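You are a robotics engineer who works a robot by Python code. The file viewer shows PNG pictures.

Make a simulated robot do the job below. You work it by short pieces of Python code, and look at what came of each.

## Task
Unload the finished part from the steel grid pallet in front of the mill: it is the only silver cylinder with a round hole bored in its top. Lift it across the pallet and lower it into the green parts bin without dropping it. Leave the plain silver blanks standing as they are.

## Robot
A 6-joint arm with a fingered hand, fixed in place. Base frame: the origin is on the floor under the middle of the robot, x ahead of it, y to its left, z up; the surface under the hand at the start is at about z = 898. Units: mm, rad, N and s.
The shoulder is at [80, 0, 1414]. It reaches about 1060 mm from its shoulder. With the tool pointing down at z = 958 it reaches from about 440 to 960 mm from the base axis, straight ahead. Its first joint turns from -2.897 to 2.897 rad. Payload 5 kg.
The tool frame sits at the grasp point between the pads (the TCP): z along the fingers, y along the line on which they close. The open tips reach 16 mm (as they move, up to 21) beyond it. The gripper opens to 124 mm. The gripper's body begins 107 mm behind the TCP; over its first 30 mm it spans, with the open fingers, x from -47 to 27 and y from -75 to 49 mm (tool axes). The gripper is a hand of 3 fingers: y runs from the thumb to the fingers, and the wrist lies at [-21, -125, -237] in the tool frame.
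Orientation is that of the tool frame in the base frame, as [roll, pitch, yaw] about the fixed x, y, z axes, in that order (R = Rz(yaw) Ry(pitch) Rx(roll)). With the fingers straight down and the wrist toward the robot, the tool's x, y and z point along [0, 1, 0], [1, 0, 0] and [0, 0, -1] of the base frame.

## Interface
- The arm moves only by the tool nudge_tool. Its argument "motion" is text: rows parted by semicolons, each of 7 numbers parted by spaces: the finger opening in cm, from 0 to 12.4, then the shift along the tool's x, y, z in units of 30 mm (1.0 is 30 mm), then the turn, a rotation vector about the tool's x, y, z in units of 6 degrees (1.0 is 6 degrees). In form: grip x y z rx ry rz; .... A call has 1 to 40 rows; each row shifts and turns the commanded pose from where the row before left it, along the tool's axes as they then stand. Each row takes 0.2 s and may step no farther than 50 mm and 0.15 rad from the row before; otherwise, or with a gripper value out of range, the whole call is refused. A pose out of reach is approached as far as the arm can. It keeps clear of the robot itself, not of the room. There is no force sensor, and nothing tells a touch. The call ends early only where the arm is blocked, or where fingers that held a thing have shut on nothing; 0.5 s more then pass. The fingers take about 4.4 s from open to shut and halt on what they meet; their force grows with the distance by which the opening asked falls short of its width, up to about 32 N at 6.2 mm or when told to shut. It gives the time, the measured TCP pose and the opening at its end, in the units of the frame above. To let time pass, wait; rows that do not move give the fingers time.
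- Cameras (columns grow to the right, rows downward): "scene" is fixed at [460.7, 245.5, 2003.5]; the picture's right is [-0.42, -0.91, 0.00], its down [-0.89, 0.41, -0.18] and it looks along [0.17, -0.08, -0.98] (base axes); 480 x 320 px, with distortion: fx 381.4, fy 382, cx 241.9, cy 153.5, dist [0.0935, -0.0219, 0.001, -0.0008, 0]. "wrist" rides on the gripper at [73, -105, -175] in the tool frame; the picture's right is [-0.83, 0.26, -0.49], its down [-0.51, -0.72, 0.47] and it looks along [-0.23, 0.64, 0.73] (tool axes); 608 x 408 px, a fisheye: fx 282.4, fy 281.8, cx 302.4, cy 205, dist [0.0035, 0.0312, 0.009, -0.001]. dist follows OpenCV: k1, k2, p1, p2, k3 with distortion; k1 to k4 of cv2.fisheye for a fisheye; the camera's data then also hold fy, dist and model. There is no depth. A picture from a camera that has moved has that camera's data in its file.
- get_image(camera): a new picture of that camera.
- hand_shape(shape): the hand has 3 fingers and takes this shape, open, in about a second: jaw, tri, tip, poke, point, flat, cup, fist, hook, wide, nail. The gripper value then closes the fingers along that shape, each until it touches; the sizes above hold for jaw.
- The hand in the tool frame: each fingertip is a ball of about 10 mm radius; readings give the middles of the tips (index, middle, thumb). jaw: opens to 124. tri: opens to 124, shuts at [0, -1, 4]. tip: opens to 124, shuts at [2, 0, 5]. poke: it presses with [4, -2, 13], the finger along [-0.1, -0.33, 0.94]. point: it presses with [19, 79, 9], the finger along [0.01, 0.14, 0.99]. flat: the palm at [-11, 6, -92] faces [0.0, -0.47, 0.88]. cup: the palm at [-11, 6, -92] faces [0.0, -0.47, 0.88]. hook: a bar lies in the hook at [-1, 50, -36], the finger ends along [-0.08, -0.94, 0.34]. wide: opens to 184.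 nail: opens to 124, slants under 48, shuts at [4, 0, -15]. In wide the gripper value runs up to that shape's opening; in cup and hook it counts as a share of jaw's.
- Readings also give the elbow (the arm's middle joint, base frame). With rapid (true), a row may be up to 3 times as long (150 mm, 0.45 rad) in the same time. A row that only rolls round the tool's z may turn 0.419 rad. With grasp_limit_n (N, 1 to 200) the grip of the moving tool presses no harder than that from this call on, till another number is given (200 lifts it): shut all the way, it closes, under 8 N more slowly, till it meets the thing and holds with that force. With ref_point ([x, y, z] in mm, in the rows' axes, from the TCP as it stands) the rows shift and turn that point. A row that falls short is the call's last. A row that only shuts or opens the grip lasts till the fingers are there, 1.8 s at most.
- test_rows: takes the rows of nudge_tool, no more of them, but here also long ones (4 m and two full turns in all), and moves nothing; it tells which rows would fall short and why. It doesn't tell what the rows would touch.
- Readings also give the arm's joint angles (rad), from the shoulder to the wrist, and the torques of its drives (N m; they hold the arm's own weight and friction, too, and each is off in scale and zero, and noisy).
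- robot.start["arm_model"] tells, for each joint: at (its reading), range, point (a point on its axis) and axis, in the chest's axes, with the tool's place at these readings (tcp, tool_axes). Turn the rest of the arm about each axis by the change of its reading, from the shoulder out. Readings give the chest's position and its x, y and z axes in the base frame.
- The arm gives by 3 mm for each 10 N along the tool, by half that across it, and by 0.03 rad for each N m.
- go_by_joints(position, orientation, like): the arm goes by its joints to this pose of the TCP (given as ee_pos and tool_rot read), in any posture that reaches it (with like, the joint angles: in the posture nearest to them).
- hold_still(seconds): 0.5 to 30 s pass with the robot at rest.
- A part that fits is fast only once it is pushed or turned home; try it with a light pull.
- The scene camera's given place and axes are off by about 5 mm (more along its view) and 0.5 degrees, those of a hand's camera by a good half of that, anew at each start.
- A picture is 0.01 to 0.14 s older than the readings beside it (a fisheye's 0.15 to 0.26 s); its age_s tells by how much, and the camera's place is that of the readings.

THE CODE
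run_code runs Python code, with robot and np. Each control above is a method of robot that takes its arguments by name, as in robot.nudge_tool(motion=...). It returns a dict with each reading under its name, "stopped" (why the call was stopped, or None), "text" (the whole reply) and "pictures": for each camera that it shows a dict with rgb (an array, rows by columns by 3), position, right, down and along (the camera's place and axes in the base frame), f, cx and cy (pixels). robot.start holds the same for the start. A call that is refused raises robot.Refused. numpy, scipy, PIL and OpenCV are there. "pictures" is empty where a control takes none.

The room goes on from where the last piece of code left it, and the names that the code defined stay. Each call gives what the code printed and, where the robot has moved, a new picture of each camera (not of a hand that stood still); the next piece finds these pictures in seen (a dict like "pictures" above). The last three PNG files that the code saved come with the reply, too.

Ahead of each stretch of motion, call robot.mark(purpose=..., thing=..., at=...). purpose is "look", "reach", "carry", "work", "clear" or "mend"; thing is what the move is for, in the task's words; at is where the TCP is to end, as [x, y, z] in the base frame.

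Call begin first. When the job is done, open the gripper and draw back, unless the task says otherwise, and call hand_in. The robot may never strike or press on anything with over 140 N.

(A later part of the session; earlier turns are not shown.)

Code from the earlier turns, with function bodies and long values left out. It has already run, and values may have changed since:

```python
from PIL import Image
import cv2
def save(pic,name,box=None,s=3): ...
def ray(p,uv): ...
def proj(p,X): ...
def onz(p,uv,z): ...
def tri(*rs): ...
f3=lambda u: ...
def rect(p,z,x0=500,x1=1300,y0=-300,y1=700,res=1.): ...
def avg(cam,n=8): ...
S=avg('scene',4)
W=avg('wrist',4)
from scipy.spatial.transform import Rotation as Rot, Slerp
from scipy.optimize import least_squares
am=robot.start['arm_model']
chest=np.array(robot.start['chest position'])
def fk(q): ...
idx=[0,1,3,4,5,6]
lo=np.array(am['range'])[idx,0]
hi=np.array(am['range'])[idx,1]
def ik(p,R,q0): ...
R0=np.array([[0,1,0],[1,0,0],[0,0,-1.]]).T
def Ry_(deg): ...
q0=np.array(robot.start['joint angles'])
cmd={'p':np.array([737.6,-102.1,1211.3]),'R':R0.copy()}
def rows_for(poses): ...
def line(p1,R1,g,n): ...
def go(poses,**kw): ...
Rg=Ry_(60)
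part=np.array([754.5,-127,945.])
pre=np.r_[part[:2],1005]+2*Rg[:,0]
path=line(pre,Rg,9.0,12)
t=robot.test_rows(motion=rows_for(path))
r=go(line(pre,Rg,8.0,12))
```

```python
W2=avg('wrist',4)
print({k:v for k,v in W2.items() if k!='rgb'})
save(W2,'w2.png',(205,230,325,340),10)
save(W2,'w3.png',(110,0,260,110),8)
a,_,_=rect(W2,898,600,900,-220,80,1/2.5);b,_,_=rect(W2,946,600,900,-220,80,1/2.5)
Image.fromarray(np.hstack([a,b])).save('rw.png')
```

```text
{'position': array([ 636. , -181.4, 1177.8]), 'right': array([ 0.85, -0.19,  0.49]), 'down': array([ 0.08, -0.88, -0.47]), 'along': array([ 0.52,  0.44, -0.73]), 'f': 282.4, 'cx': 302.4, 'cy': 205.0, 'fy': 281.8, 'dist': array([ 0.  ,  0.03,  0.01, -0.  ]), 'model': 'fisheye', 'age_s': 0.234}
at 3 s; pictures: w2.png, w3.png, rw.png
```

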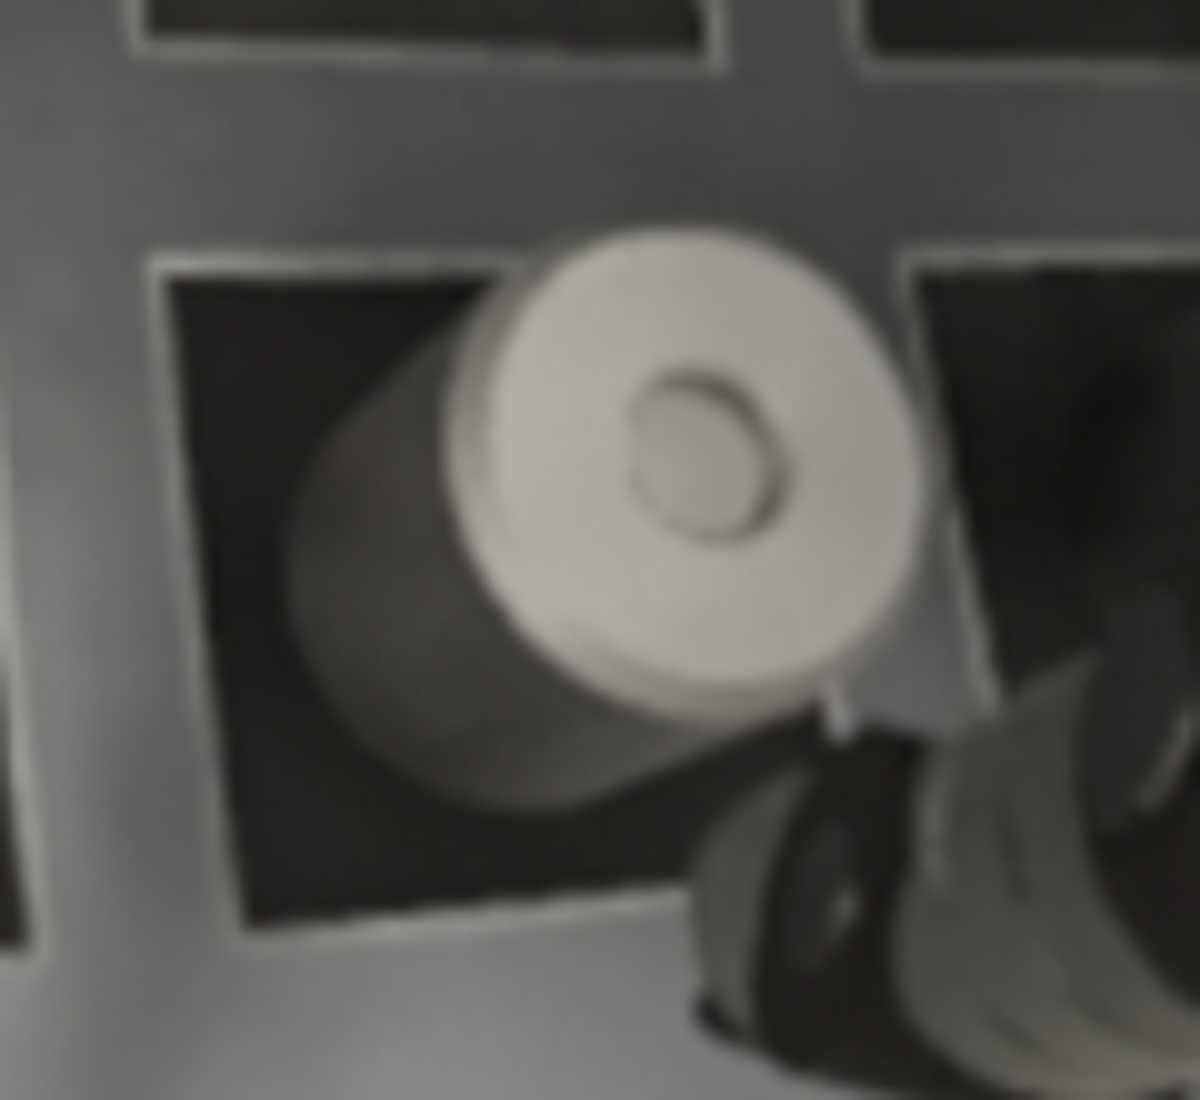

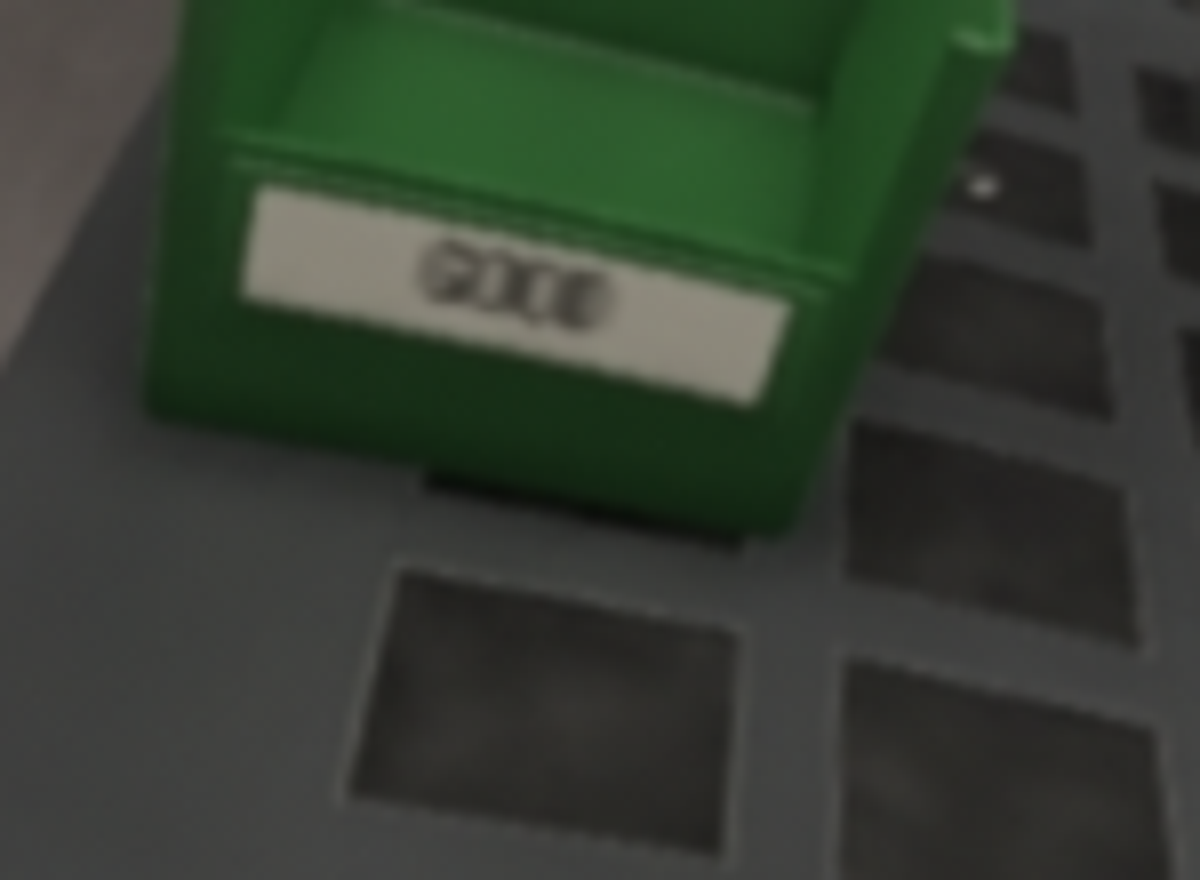

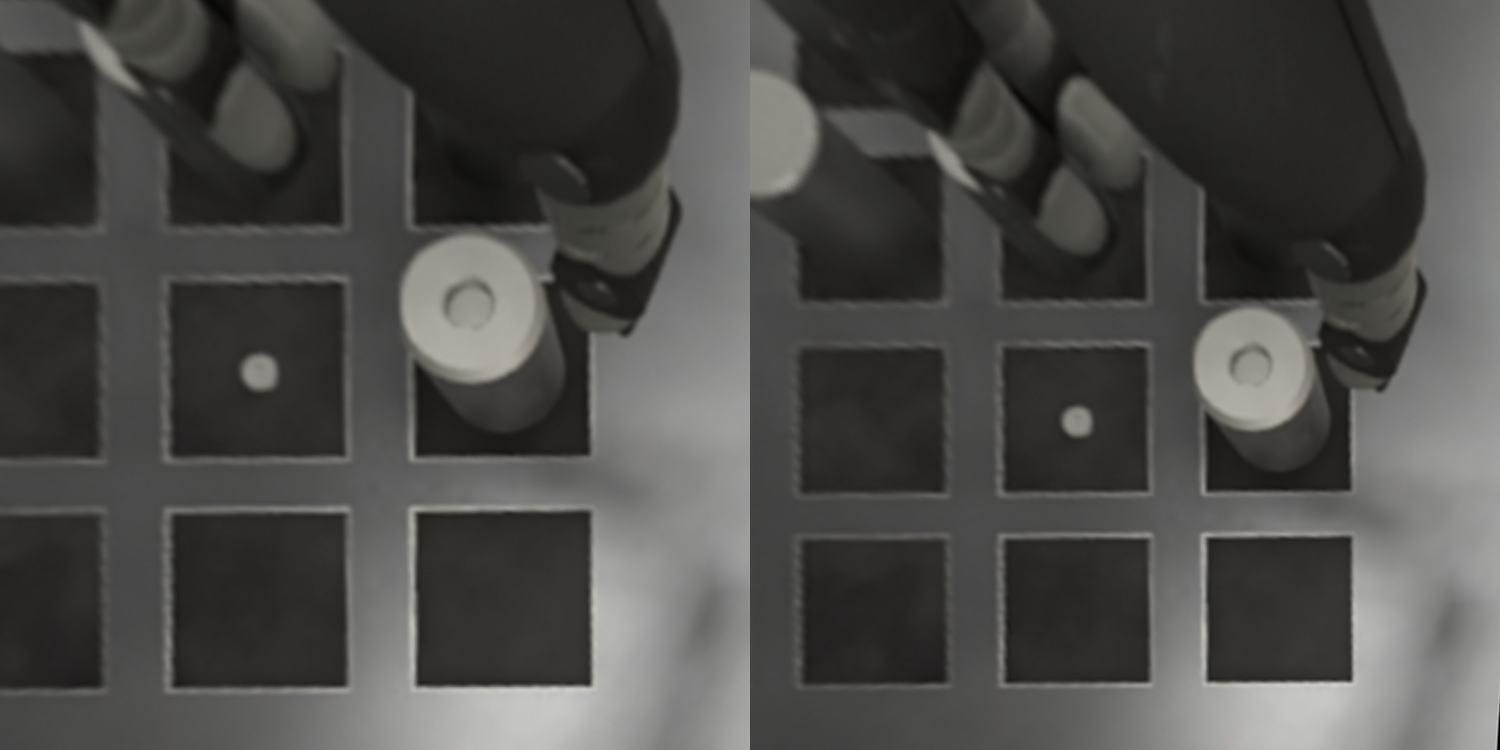

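```python
from scipy.ndimage import gaussian_filter1d, map_coordinates
def samp(p,X):
    u=proj(p,X.reshape(-1,3));g=p['rgb'].astype(float).mean(2)
    return map_coordinates(g,[u[:,1],u[:,0]],order=3).reshape(X.shape[:-1])
def cell(p,c):
    c=np.array(c,float)
    for it in range(3):
        e={}
        for ax in (0,1):
            for sg in(-1,1):
                t=np.arange(24,46,.1);s=np.arange(-24,25,2.)
                X=np.zeros((len(t),len(s),3));X[...,2]=898
                X[...,ax]=c[ax]+sg*t[:,None];X[...,1-ax]=c[1-ax]+s[None]
                pr=gaussian_filter1d(samp(p,X).mean(1),6,order=1)
                e[ax,sg]=c[ax]+sg*t[np.argmax(pr)]
        c=np.array([(e[0,1]+e[0,-1])/2,(e[1,1]+e[1,-1])/2])
    return c,(e[0,1]-e[0,-1],e[1,1]-e[1,-1])
def top(p,c,z=946,r0=16,r1=33):
    c=np.array(c,float)
    for it in range(4):
        an=np.linspace(0,2*np.pi,36,endpoint=False);t=np.arange(r0,r1,.1)
        X=np.zeros((36,len(t),3));X[...,2]=z;X[...,0]=c[0]+np.cos(an)[:,None]*t;X[...,1]=c[1]+np.sin(an)[:,None]*t
        k=np.argmin(gaussian_filter1d(samp(p,X),6,axis=1,order=1),1);E=X[np.arange(36),k,:2]
        v=least_squares(lambda v:np.linalg.norm(E-v[:2],axis=1)-v[2],[*c,24],loss='cauchy',f_scale=.4).x;c=v[:2]
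    return c,v[2]
gp=lambda i,j:(661+93.5*i,-125+98.5*j)
views={'S':S,'W':W,'W2':W2}
cells={'S':[(0,0),(0,1),(0,2),(0,3),(1,1),(1,2),(1,3),(0,7),(1,7),(5,5),(5,6)],'W':[(0,0),(0,1),(0,2),(0,3),(1,1),(1,2),(1,3),(1,4)],'W2':[(0,0),(0,1),(0,2),(0,3),(1,1),(1,2),(1,3),(1,4)]}
tops={'S':[(1,0)]+[(i,j) for i in(2,3) for j in range(7)],'W':[(1,0)]+[(i,j) for i in(2,3) for j in range(6)],'W2':[(1,0),(2,2),(2,3),(3,3),(2,4)]}
obs=[]
for v in views:
    for ij in cells[v]:
        c,sz=cell(views[v],gp(*ij));print(v,'cell',ij,c,np.array(sz));obs.append((v,'c',ij,proj(views[v],np.r_[c,898])[0]))
    for ij in tops[v]:
        c,rr=top(views[v],gp(*ij));print(v,'top',ij,c,round(rr,1));obs.append((v,'t',ij,proj(views[v],np.r_[c,946])[0]))
tl=sorted({o[2] for o in obs if o[1]=='t'})
def adj(p,e):
    q=dict(p);R=np.array([p['right'],p['down'],p['along']]).T
    q['position']=p['position']+R@e[:3];R=R@Rot.from_rotvec(np.radians(e[3:6])).as_matrix()
    q['right'],q['down'],q['along']=R.T;return q
def res(v):
    cams={'S':adj(S,v[0:6]),'W':adj(adj(W,v[6:12]),v[19:25]),'W2':adj(adj(W2,v[6:12]),v[25:31])}
    x0,y0,th,px,py,z,zt=v[12:19];T=v[31:].reshape(-1,2);out=[]
    for vw,k,ij,u in obs:
        if k=='c':
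            a,b=ij[0]*px,ij[1]*py;X=[x0+a*np.cos(th)-b*np.sin(th),y0+a*np.sin(th)+b*np.cos(th),z]
        else: X=[*T[tl.index(ij)],zt]
        out+=list((proj(cams[vw],np.array(X))[0]-u)/.25)
    return np.r_[out,v[0:6]/[5,5,8,.5,.5,.5],v[6:12]/[3,3,4,.3,.3,.3],v[19:31]/([.4,.4,.4,.08,.08,.08]*2),(z-898)/3]
v0=np.r_[np.zeros(12),661,-125,0,93.5,98.5,898,946,np.zeros(12),np.ravel([gp(*t) for t in tl])]
sol=least_squares(res,v0);V=sol.x;sd=np.sqrt(np.diag(np.linalg.inv(sol.jac.T@sol.jac)))
print('rms',np.sqrt(np.mean(sol.fun**2)));print(V[:6],V[6:12],V[12:19],sd[12:19],V[19:31]);print('part',V[31:33],sd[31:33])
```

```text
S cell (0, 0) [ 664.55 -123.15] [70.3 70.3]
S cell (0, 1) [664.95 -24.4 ] [70.2 70.2]
S cell (0, 2) [665.35  74.2 ] [70.1 70. ]
S cell (0, 3) [665.7  172.85] [70.2 70.2]
S cell (1, 1) [758.3  -25.05] [70.2 70.3]
S cell (1, 2) [758.7  73.7] [70.1 70.1]
S cell (1, 3) [758.95 172.4 ] [70.1 70. ]
S cell (0, 7) [667.35 567.35] [69.6 69.7]
S cell (1, 7) [760.6 567. ] [69.4 69.8]
S cell (5, 5) [1133.7  368.4] [70.4 69.6]
S cell (5, 6) [1134.4   467.15] [69.8 69.8]
S top (1, 0) [ 758.33 -124.93] 22.6
S top (2, 0) [ 857.58 -124.32] 24.6
S top (2, 1) [854.21 -22.6 ] 24.8
S top (2, 2) [852.85  72.91] 24.5
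S top (2, 3) [856.13 171.96] 24.8
S top (2, 4) [855.38 274.13] 24.8
S top (2, 5) [857.03 372.41] 24.7
S top (2, 6) [860.45 470.87] 24.9
S top (3, 0) [ 946.86 -122.5 ] 24.4
S top (3, 1) [946.52 -22.08] 24.7
S top (3, 2) [949.76  74.19] 24.9
S top (3, 3) [950.13 172.79] 24.8
S top (3, 4) [949.04 272.61] 25.1
S top (3, 5) [952.   373.64] 24.9
S top (3, 6) [950.43 472.4 ] 24.8
W cell (0, 0) [ 661.   -126.95] [69.8 69.7]
W cell (0, 1) [660.8 -28.8] [69.9 69.8]
W cell (0, 2) [660.6   69.05] [69.8 69.6]
W cell (0, 3) [660.4  166.95] [69.6 69.4]
W cell (1, 1) [753.5  -28.55] [69.7 69.8]
W cell (1, 2) [753.3   69.45] [69.4 69.5]
W cell (1, 3) [753.15 167.5 ] [69.4 69.2]
W cell (1, 4) [752.95 265.5 ] [69.4 69. ]
W top (1, 0) [ 754.48 -127.14] 22.5
W top (2, 0) [ 853.41 -125.73] 25.0
W top (2, 1) [849.56 -24.53] 24.9
W top (2, 2) [847.57  70.35] 25.0
W top (2, 3) [850.1  169.56] 25.2
W top (2, 4) [848.42 271.42] 25.4
W top (2, 5) [849.47 368.76] 25.5
W top (3, 0) [ 943.5  -123.26] 25.4
W top (3, 1) [942.24 -23.23] 25.3
W top (3, 2) [944.48  72.95] 25.5
W top (3, 3) [944.55 171.04] 25.2
W top (3, 4) [942.03 270.62] 25.6
W top (3, 5) [944.29 371.06] 25.5
W2 cell (0, 0) [ 660.6  -121.25] [70.  70.2]
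W2 cell (0, 1) [660.15 -23.55] [69.8 69.7]
W2 cell (0, 2) [659.55  74.4 ] [69.7 69.4]
W2 cell (0, 3) [659.1 172.6] [69.8 69.4]
W2 cell (1, 1) [752.35 -22.65] [69.7 69.6]
W2 cell (1, 2) [751.9   75.35] [69.7 69.4]
W2 cell (1, 3) [751.45 173.65] [69.9 69.3]
W2 cell (1, 4) [750.85 271.85] [69.6 69.4]
W2 top (1, 0) [ 752.48 -120.86] 24.6
W2 top (2, 2) [847.42  78.84] 26.0
W2 top (2, 3) [849.12 178.54] 25.8
W2 top (3, 3) [944.83 182.12] 25.5
W2 top (2, 4) [847.76 281.73] 26.1
rms 0.41048468289616036
[ 1.83  3.09 -3.72 -0.37  0.11 -0.31] [-1.93 -0.3  -4.98 -0.32 -0.24  0.16] [ 654.91 -123.17    0.     93.32   98.89  896.46  947.03] [1.01 1.14 0.   0.39 0.39 2.37 2.36] [-0.12  0.    0.1   0.03 -0.03 -0.06  0.09 -0.01 -0.15 -0.05  0.01  0.07]
part [ 747.75 -123.44] [0.91 1.09]
at 3 s; pictures: none, as the robot has not moved
```

```python
obs=[o if not(o[0]=='W2' and o[1]=='t' and o[2]==(1,0)) else (o[0],o[1],o[2],np.array([205+708.5/10-.5,230+456.5/10-.5])) for o in obs]
sol=least_squares(res,v0);V=sol.x;sd=np.sqrt(np.diag(np.linalg.inv(sol.jac.T@sol.jac)))
print('rms',np.sqrt(np.mean(sol.fun**2)));print(V[:6],V[6:12],V[12:19],sd[12:19],V[19:31]);print('part',V[31:33],sd[31:33])
def pose(r): return np.array(r['ee_pos']),Rot.from_euler('xyz',r['tool_rot']).as_matrix()
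def overlay(p,pa,r,box,s,name,extra=[]):
    im=np.array(Image.fromarray(p['rgb']).crop(box).resize(((box[2]-box[0])*s,(box[3]-box[1])*s),Image.BICUBIC))
    im=(255*(im/255.)**.7).astype(np.uint8)
    t,R=pose(r)
    for cam,col in((p,(255,0,0)),(pa,(0,255,255))):
        cur=[]
        for f in r['fingertips']:
            c=t+R@f;d=c-cam['position'];d/=np.linalg.norm(d);a=np.cross(d,[1,0,0]);a/=np.linalg.norm(a);b=np.cross(d,a)
            an=np.linspace(0,2*np.pi,40);cur.append(c+10*(np.outer(np.cos(an),a)+np.outer(np.sin(an),b)))
        for X in cur+(extra if cam is pa else []):
            u=(proj(cam,X)-box[:2]+.5)*s;cv2.polylines(im,[u.astype(np.int32)],False,col,1)
    Image.fromarray(im).save(name)
S2=avg('scene',4)
overlay(W2,adj(W2,V[6:12]),r,(260,170,380,360),6,'o1.png')
overlay(S2,adj(S2,V[0:6]),r,(275,25,365,105),11,'o2.png')
```

```text
rms 0.3247152974895843
[ 2.09  2.31 -1.25 -0.36  0.12 -0.33] [-2.42  0.08 -4.65 -0.23 -0.15  0.16] [ 655.37 -123.11    0.     93.06   98.62  897.31  948.22] [1.01 1.14 0.   0.39 0.39 2.37 2.36] [-0.1  -0.02  0.06  0.03 -0.06 -0.07  0.06  0.02 -0.1  -0.04  0.05  0.08]
part [ 748.61 -123.01] [0.9  1.09]
at 3 s; pictures: o1.png, o2.png
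```

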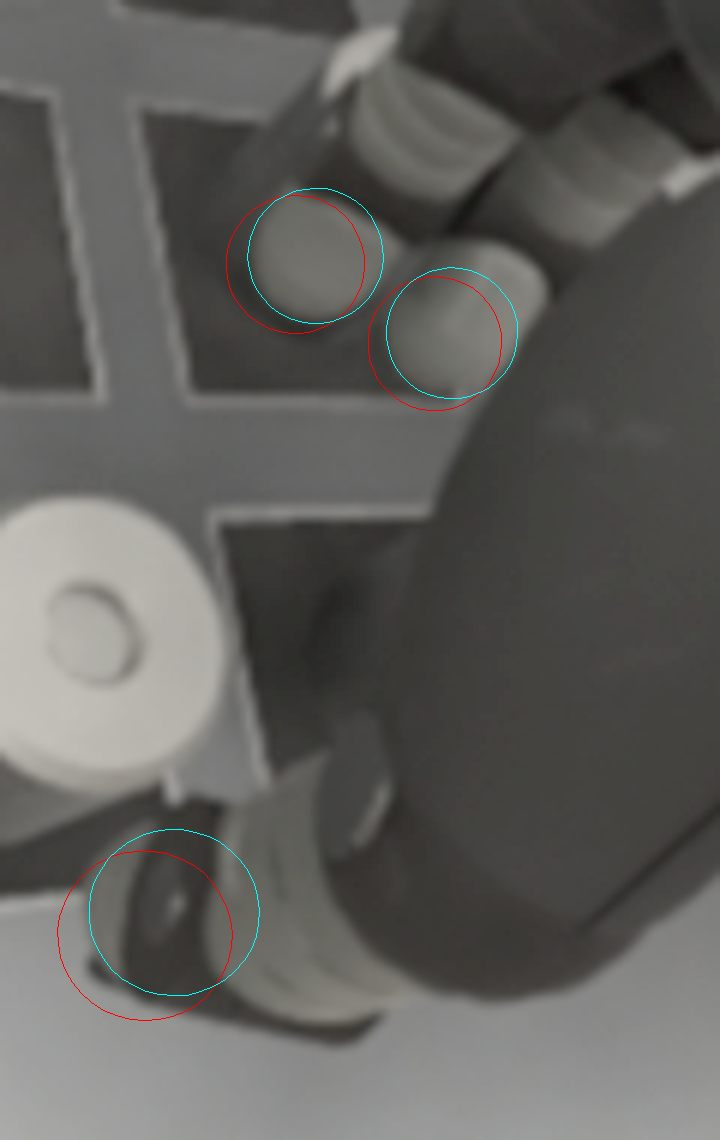

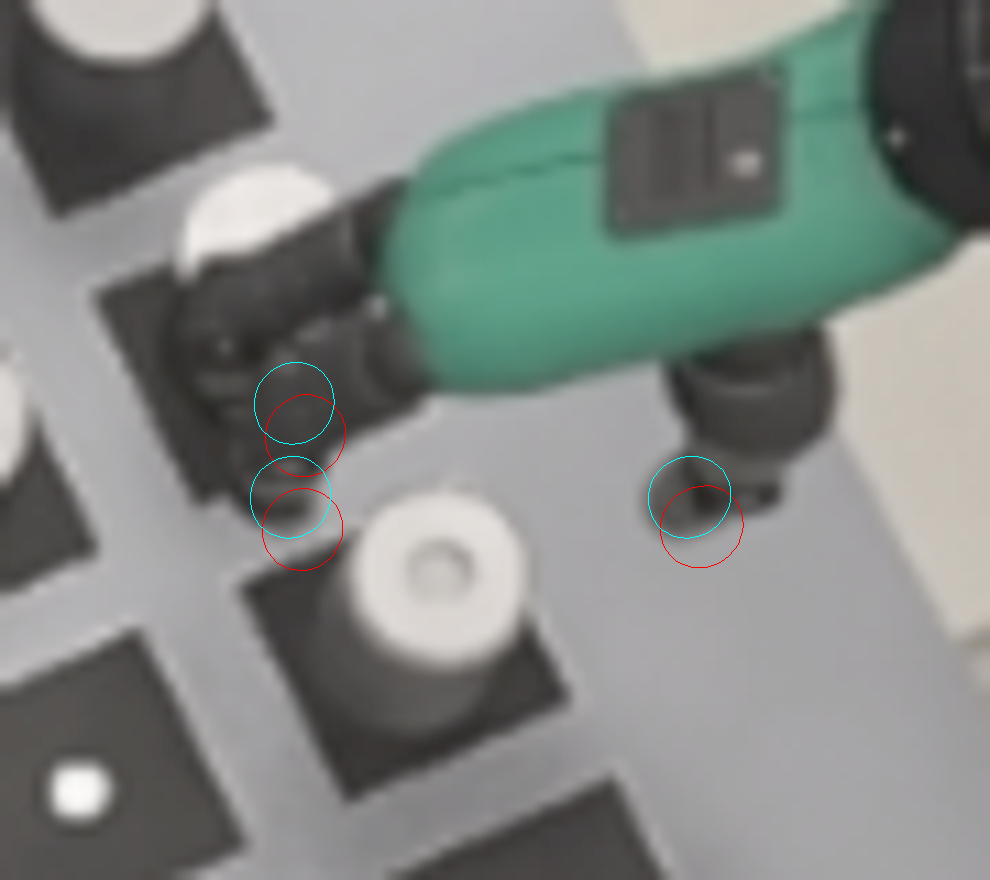

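```python
part=np.array([748.6,-123.,948.])
cmd['p']=np.array([752.0,-127.0,1003.7])
gpos=np.r_[part[:2],930]+3*Rg[:,0]+0.6*Rg[:,1]
robot.mark(purpose='reach',thing='finished part (silver cylinder with the bored hole)',at=[float(v) for v in gpos])
r=go(line(gpos,Rg,8.0,6));print(gpos)
r_free=r
```

```text
time: 4.5
ee_pos: [745.7, -119.4, 933.3]
tool_rot: [3.139, -0.002, 2.618]
gripper_width: 79.7
shape: jaw
fingertips: [[8.6, 48.8, 5.0], [-16.4, 49.7, 5.1], [0.0, -50.5, 4.1]]
joint angles: [0.367, 0.705, 0.0, 1.1, 0.644, -1.663, -1.306]
joint torques: [3.73, 28.36, 1.38, 11.1, 1.71, 0.86, -0.22]
elbow: [358.7, -105.3, 1123.6]
joints allow a turn about the tool's z of: [3.491, -0.698]
chest position: [-0.9, 0.4, 1412.9]
chest axes: [[1.0, -0.0002, 0.0], [0.0002, 1.0, 0.0], [0.0, 0.0, 1.0]]
[ 746.3  -120.98  930.  ]
at 5 s; pictures: scene, wrist
```

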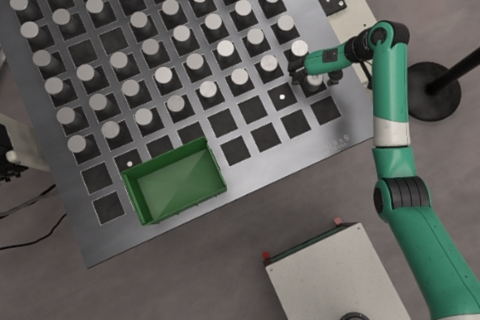

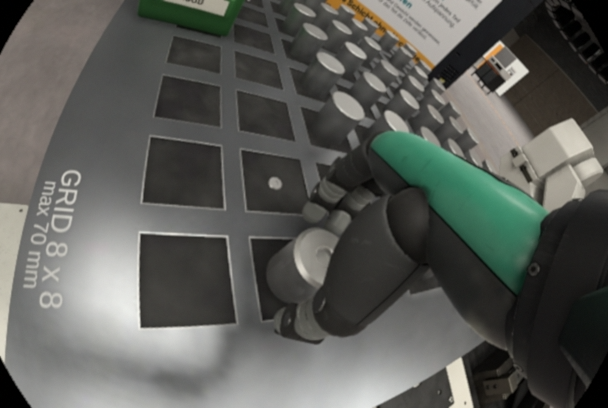

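```python
W3=avg('wrist',4);W3a=adj(W3,V[6:12])
an=np.linspace(0,2*np.pi,60)
circ=lambda c,z,rr:np.c_[c[0]+rr*np.cos(an),c[1]+rr*np.sin(an),np.full(60,z)]
overlay(W3,W3a,r,(230,170,400,360),6,'o1.png',[circ(part,948.2,22.5),circ(part,945.7,25),circ(part,898,25)])
for ij in [(0,0),(0,1),(1,1),(0,2),(1,2)]:
    print(ij,cell(W3a,np.array(gp(*ij))+[-5,2]),cell(adj(W2,V[6:12]),np.array(gp(*ij))+[-5,2]))
t,R=pose(r);print('part in tool',R.T@(part-t))
```

```text
(0, 0) (array([ 656.1, -122.2]), (np.float64(70.60000000000036), np.float64(70.6000000000003))) (array([ 655.25, -123.2 ]), (np.float64(70.50000000000034), np.float64(70.60000000000034)))
(0, 1) (array([656.3, -24.3]), (np.float64(70.40000000000032), np.float64(70.00000000000031))) (array([655.05, -24.95]), (np.float64(70.20000000000027), np.float64(70.00000000000031)))
(1, 1) (array([748.85, -24.1 ]), (np.float64(70.3000000000003), np.float64(70.00000000000031))) (array([747.65, -24.55]), (np.float64(69.90000000000032), np.float64(69.80000000000031)))
(0, 2) (array([656.5 ,  73.55]), (np.float64(70.20000000000027), np.float64(69.6000000000003))) (array([654.65,  73.4 ]), (np.float64(70.00000000000023), np.float64(69.6000000000003)))
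(1, 2) (array([749.  ,  73.85]), (np.float64(70.20000000000027), np.float64(69.6000000000003))) (array([747.4 ,  73.75]), (np.float64(69.80000000000041), np.float64(69.6000000000003)))
part in tool [ -4.28  -1.63 -14.71]
at 5 s; pictures: o1.png
```

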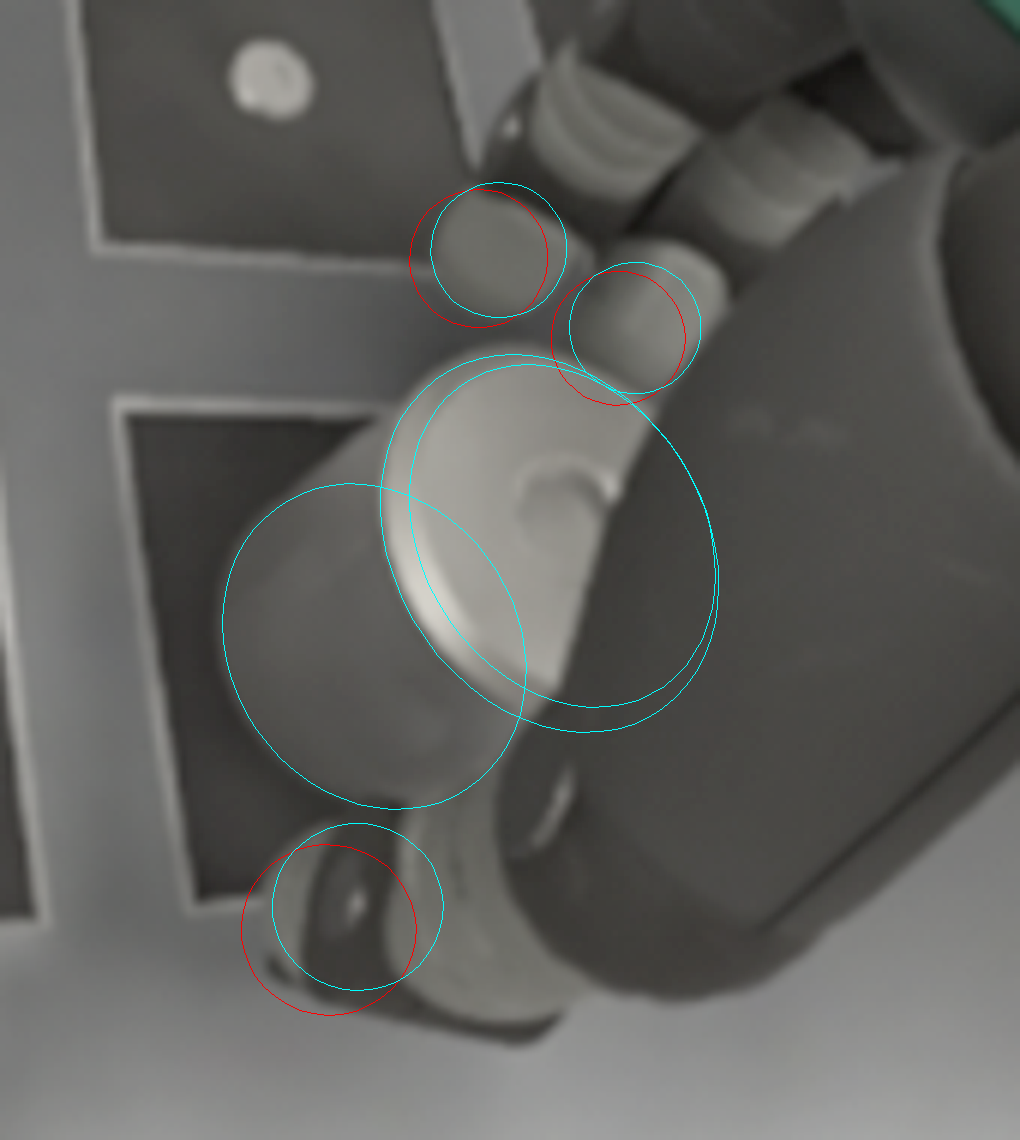

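```python
G=3.6
r=go([(G,cmd['p'],cmd['R'])]*2)
r_grasp=r
```

```text
time: 6.2
ee_pos: [746.0, -119.6, 933.3]
tool_rot: [3.137, 0.0, 2.618]
gripper_width: 37.4
shape: jaw
fingertips: [[9.0, 28.4, 5.0], [-15.5, 29.3, 5.1], [0.0, -33.5, 3.2]]
joint angles: [0.368, 0.705, 0.0, 1.1, 0.644, -1.663, -1.307]
joint torques: [3.61, 27.88, 1.95, 11.22, 1.72, 0.89, -0.17]
elbow: [358.7, -105.3, 1123.6]
joints allow a turn about the tool's z of: [3.491, -0.698]
chest position: [-0.8, 0.4, 1412.9]
chest axes: [[1.0, -0.0002, -0.0001], [0.0002, 1.0, 0.0], [0.0001, 0.0, 1.0]]
at 6 s; pictures: scene, wrist
```

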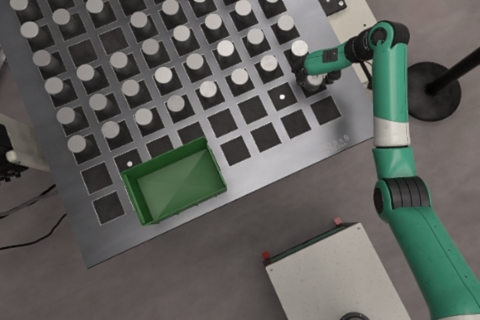

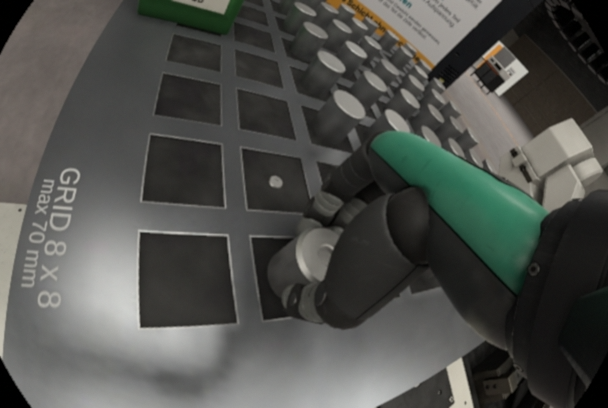

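```python
W4=avg('wrist',4);W4a=adj(W4,V[6:12])
rr=robot.get_image(camera='scene');print(rr['text'])
overlay(W4,W4a,r,(230,170,400,360),6,'o1.png',[circ(part,948.2,22.5),circ(part,945.7,25),circ(part,898,25)])
S4=avg('scene',4)
overlay(S4,adj(S4,V[0:6]),r,(275,35,365,115),11,'o2.png',[circ(part,948.2,22.5)])
```

```text
taken
at 6 s; pictures: o1.png, o2.png
```

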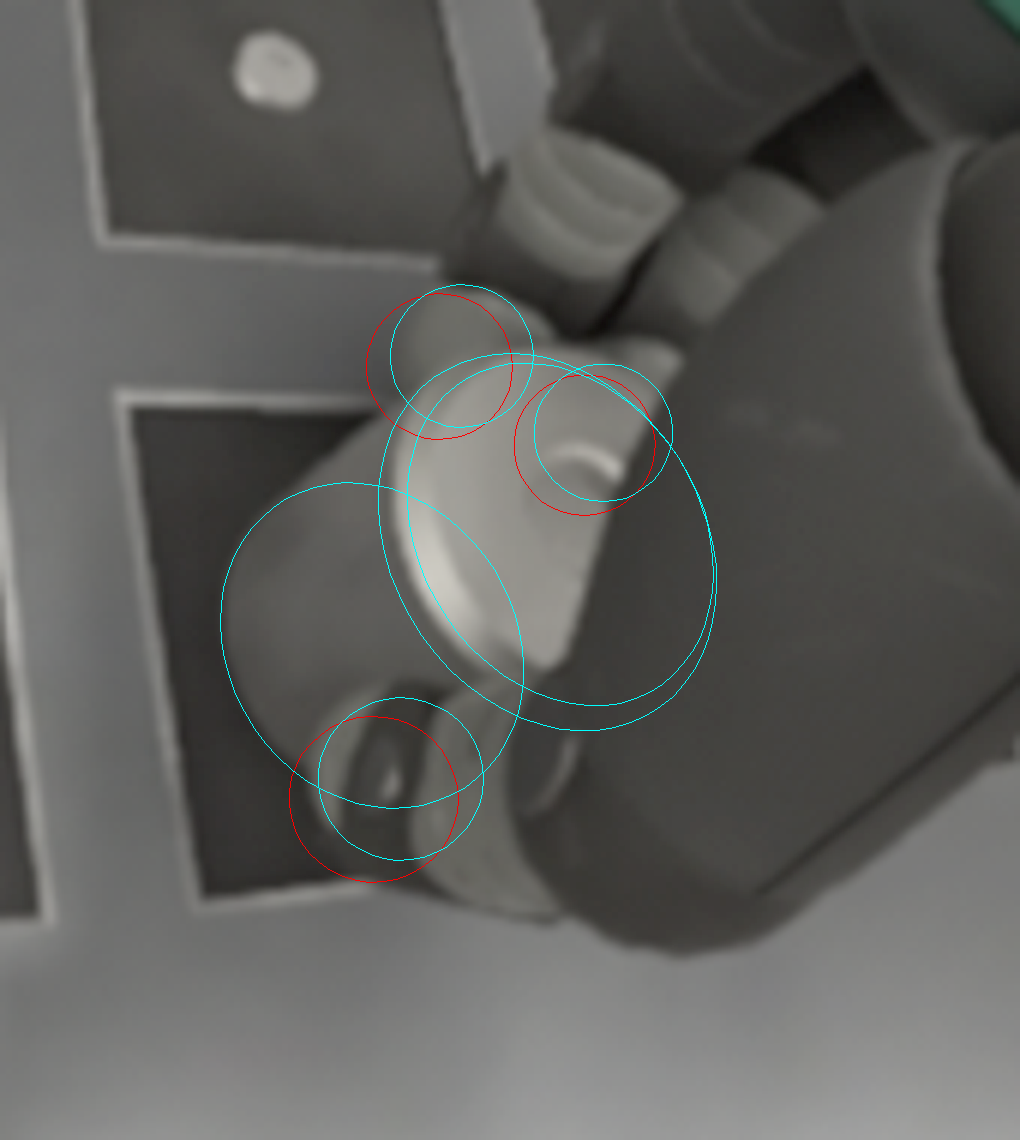

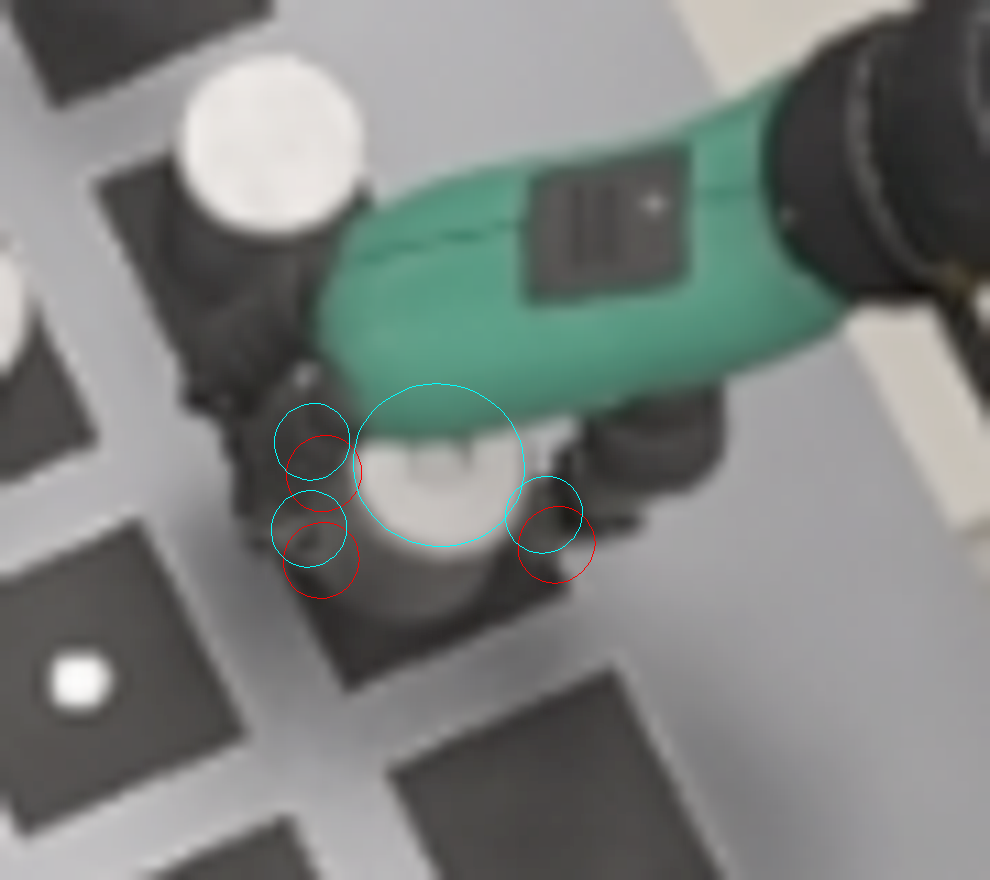

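```python
G=0.0
up=cmd['p']+[0,0,70]
robot.mark(purpose='carry',thing='finished part',at=[float(v) for v in up])
r=go([(G,cmd['p'],cmd['R'])]+line(up,Rg,G,7))
r_lift=r
W5=avg('wrist',4);W5a=adj(W5,V[6:12])
tg,Rgm=pose(r_grasp)
def held(r):
    t,R=pose(r);return [(c-tg)@Rgm@R.T+t for c in [circ(part,948.2,22.5),circ(part,945.7,25),circ(part,898,25)]]
overlay(W5,W5a,r,(230,170,400,360),6,'o1.png',held(r))
Sa=adj(S,V[0:6]);Wa=adj(W,V[6:12]);W2a=adj(W2,V[6:12])
px=lambda u,o,s:np.array(o)+np.array(u)/s-.5
print('front bottom',[onz(W2a,px(u,(110,0),8),898) for u in[(145,415),(792,540)]])
print('rim corner',tri(ray(W2a,px((1005,48),(110,0),8)),ray(Wa,px((120,262),(0,160),8)),ray(Sa,px((890,148),(105,120),9))))
print('front lip',tri(ray(W2a,px((850,272),(110,0),8)),ray(Wa,px((178,455),(0,160),8))))
print('rim',[onz(Sa,px(u,(105,120),9),1018) for u in[(890,145),(140,478),(338,952),(1092,605)]])
print('floor',[onz(Sa,px(u,(105,120),9),901) for u in[(912,260),(288,537)]])
print('floor corner',tri(ray(Sa,px((288,537),(105,120),9)),ray(W2a,px((815,108),(110,0),8))))
```

```text
time: 8.2
ee_pos: [747.0, -119.4, 1002.4]
tool_rot: [3.139, 0.0, 2.618]
gripper_width: 36.1
shape: jaw
fingertips: [[8.2, 26.7, 4.2], [-15.8, 28.0, 5.3], [0.6, -32.9, 3.3]]
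joint angles: [0.367, 0.747, 0.0, 1.213, 0.658, -1.789, -1.211]
joint torques: [4.17, 31.48, 1.42, 11.82, 2.0, 1.14, -0.17]
elbow: [371.6, -115.4, 1134.8]
joints allow a turn about the tool's z of: [2.793, -0.873]
chest position: [-0.8, 0.4, 1412.9]
chest axes: [[1.0, -0.0002, -0.0001], [0.0002, 1.0, 0.0], [0.0001, 0.0, 1.0]]
front bottom [array([558.57, 244.88, 898.  ]), array([699.59, 245.57, 898.  ])]
rim corner (array([ 702.67,  240.85, 1021.45]), [np.float64(0.8560483806496489), np.float64(0.700023940676341), np.float64(0.32676711613252457)])
front lip (array([691.21, 240.3 , 967.26]), [np.float64(0.7815848306697385), np.float64(0.7815848306696028)])
rim [array([ 704.63,  240.67, 1018.  ]), array([ 703.36,  474.18, 1018.  ]), array([ 556.13,  472.28, 1018.  ]), array([ 556.64,  241.77, 1018.  ])]
floor [array([695.68, 249.02, 901.  ]), array([695.38, 465.98, 901.  ])]
floor corner (array([694.82, 465.61, 902.85]), [np.float64(0.15131009782114602), np.float64(0.15131009782140487)])
at 8 s; pictures: scene, wrist, o1.png
```

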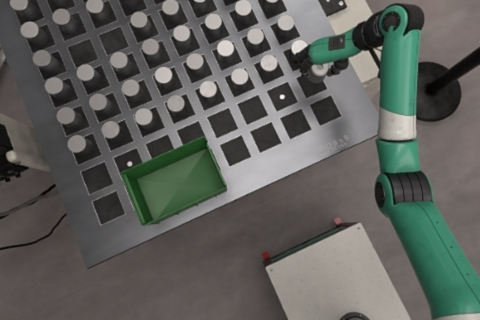

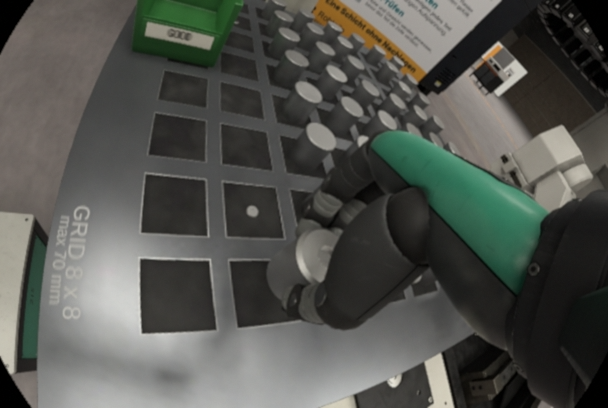

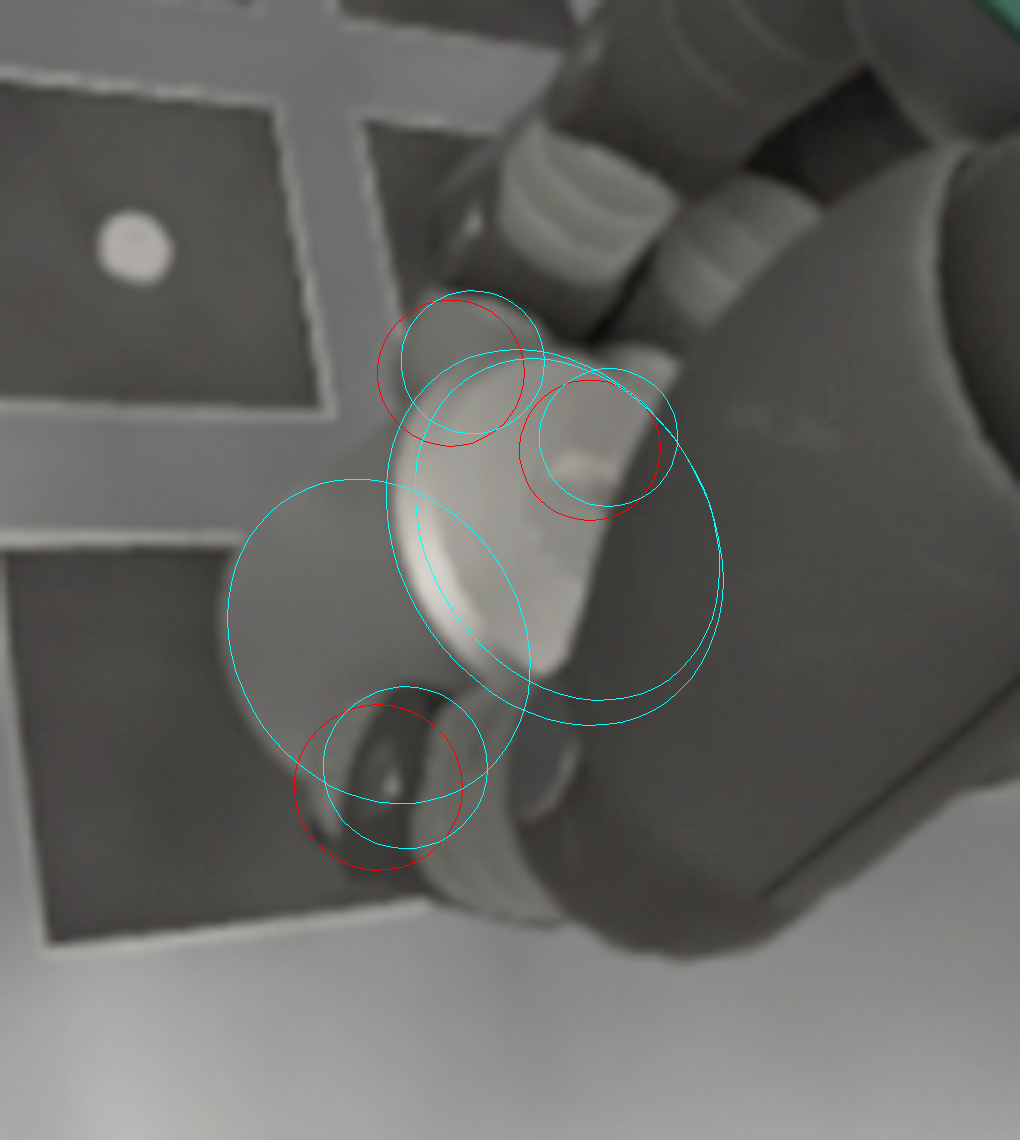

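```python
Rb=Ry_(90)
p0=cmd['p'].copy();p3=np.array([626,358,1066.])
p1=p0+[-25,70,85];p2=p3+[0,-190,35]
n=20;t=np.arange(1,n+1)/n;s=0.15*t+0.85*(3*t**2-2*t**3)
u=np.linspace(0,1,400)[:,None];B=(1-u)**3*p0+3*u*(1-u)**2*p1+3*u**2*(1-u)*p2+u**3*p3
L=np.r_[0,np.cumsum(np.linalg.norm(np.diff(B,axis=0),axis=1))]
sl=Slerp([0,1],Rot.from_matrix([Rg,Rb]))
path=[(G,np.array([np.interp(k*L[-1],L,B[:,i]) for i in range(3)]),sl(min(k,1)).as_matrix()) for k in s]
q=np.array(r['joint angles']);ok=True
for g,p,R in path:
    q,e=ik(p+[0,0,3],R,q);print(p,q[5].round(2),round(e,1));ok&=e<1
tt=robot.test_rows(motion=rows_for(path));print(tt['text'])
if ok and 'every row is in reach' in tt['text']:
    robot.mark(purpose='carry',thing='finished part to the green parts bin',at=[626.,358.,1069.])
    r=go(path);r_over=r
    W6=avg('wrist',4);W6a=adj(W6,V[6:12])
    def loop(z,x0,x1,y0,y1):
        c=np.array([[x0,y0,z],[x1,y0,z],[x1,y1,z],[x0,y1,z],[x0,y0,z]],float);return np.vstack([np.linspace(c[i],c[i+1],20) for i in range(4)])
    overlay(W6,W6a,r,(130,60,450,408),3,'o1.png',held(r)+[loop(1021,556,703,241,473),loop(902,564,695,249,466)])
```

```text
[ 744.67 -116.46 1005.17] -1.8 0.0
[ 741.34 -107.5  1013.95] -1.83 0.0
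[ 736.14  -93.8  1024.81] -1.86 0.0
[ 729.08  -75.35 1036.3 ] -1.89 0.0
[ 720.41  -52.53 1047.36] -1.93 0.0
[ 710.51  -25.9  1057.29] -1.96 0.0
[ 699.82    3.87 1065.72] -1.99 0.0
[ 688.8    36.08 1072.5 ] -2.01 0.0
[ 677.86   70.03 1077.58] -2.01 3.9
[ 667.39  105.02 1081.01] -2.01 5.7
[ 657.74  140.37 1082.88] -2.01 5.2
[ 649.2   175.37 1083.33] -2.01 2.7
[ 641.97  209.31 1082.55] -2.0 0.0
[ 636.19  241.49 1080.77] -1.98 0.0
[ 631.87  271.17 1078.24] -1.96 0.0
[ 628.94  297.66 1075.28] -1.94 0.0
[ 627.19  320.24 1072.23] -1.91 0.0
[ 626.33  338.26 1069.44] -1.89 0.0
[ 626.04  351.06 1067.25] -1.88 0.0
[ 626.  358. 1066.] -1.87 0.0
would fall short: row 10 (row 10: joint 5 at its end (1 is at the shoulder); short by 25.0 mm and 0.035 rad; another posture of the arm reaches the last pose)
fingertips at the last pose, as now bent (base frame): [[618.0, 386.0, 1063.0], [643.0, 387.0, 1063.0], [627.0, 326.0, 1065.0]]
at 8 s; pictures: scene, wrist
```

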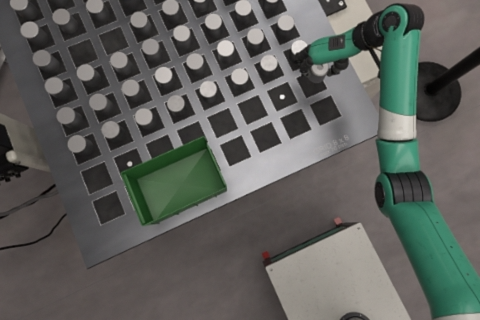

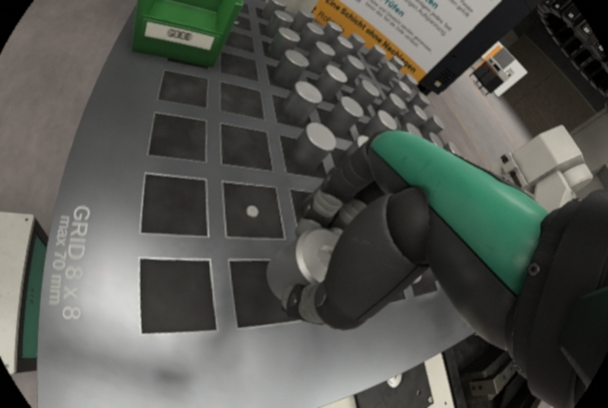

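```python
p1=p0+[-25,80,45];p2=p3+[0,-190,16]
B=(1-u)**3*p0+3*u*(1-u)**2*p1+3*u**2*(1-u)*p2+u**3*p3
L=np.r_[0,np.cumsum(np.linalg.norm(np.diff(B,axis=0),axis=1))]
path=[(G,np.array([np.interp(k*L[-1],L,B[:,i]) for i in range(3)]),sl(min(k,1)**2.2).as_matrix()) for k in s]
q=np.array(r['joint angles']);ok=True
for g,p,R in path:
    q,e=ik(p+[0,0,3],R,q);print(p,q[5].round(2),round(e,1));ok&=(e<1 and q[5]>-1.98)
tt=robot.test_rows(motion=rows_for(path));print(tt['text'])
def loop(z,x0,x1,y0,y1):
    c=np.array([[x0,y0,z],[x1,y0,z],[x1,y1,z],[x0,y1,z],[x0,y0,z]],float);return np.vstack([np.linspace(c[i],c[i+1],20) for i in range(4)])
if ok and 'every row is in reach' in tt['text']:
    robot.mark(purpose='carry',thing='finished part to the green parts bin',at=[626.,358.,1069.])
    r=go(path);r_over=r
    W6=avg('wrist',4);W6a=adj(W6,V[6:12])
    overlay(W6,W6a,r,(130,60,450,408),3,'o1.png',held(r)+[loop(1021,556,703,241,473),loop(902,564,695,249,466)])
```

```text
[ 744.43 -115.13 1003.16] -1.8 0.0
[ 740.73 -104.2  1008.47] -1.81 0.0
[ 735.17  -88.58 1015.1 ] -1.83 0.0
[ 727.9   -68.72 1022.38] -1.85 0.0
[ 719.17  -45.12 1029.82] -1.87 0.0
[ 709.35  -18.31 1037.08] -1.89 0.0
[ 698.82   11.16 1043.93] -1.91 0.0
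[ 687.98   42.74 1050.17] -1.92 0.0
[ 677.22   75.86 1055.66] -1.94 0.0
[ 666.91  109.94 1060.31] -1.94 0.0
[ 657.39  144.35 1064.04] -1.95 0.0
[ 648.95  178.47 1066.82] -1.94 0.0
[ 641.8   211.63 1068.66] -1.94 0.0
[ 636.07  243.13 1069.6 ] -1.93 0.0
[ 631.8   272.28 1069.77] -1.92 0.0
[ 628.9   298.35 1069.32] -1.91 0.0
[ 627.17  320.64 1068.47] -1.89 0.0
[ 626.33  338.45 1067.46] -1.88 0.0
[ 626.04  351.12 1066.56] -1.87 0.0
[ 626.  358. 1066.] -1.87 0.0
every row is in reach
fingertips at the last pose, as now bent (base frame): [[618.0, 386.0, 1063.0], [643.0, 387.0, 1063.0], [627.0, 326.0, 1065.0]]
time: 12.6
ee_pos: [627.6, 358.1, 1067.6]
tool_rot: [-3.137, -0.001, 3.137]
gripper_width: 35.7
shape: jaw
fingertips: [[8.2, 26.7, 4.2], [-15.8, 28.0, 5.3], [0.9, -33.1, 3.3]]
joint angles: [-0.391, 0.691, 0.0, 1.517, 0.618, -1.866, -0.887]
joint torques: [3.76, 28.24, 1.31, 11.34, 1.68, 1.51, -0.21]
elbow: [355.2, 113.5, 1117.2]
joints allow a turn about the tool's z of: [2.094, -0.349]
chest position: [-0.8, 0.5, 1412.9]
chest axes: [[1.0, -0.0002, -0.0001], [0.0002, 1.0, -0.0001], [0.0001, 0.0001, 1.0]]
at 13 s; pictures: scene, wrist, o1.png
```

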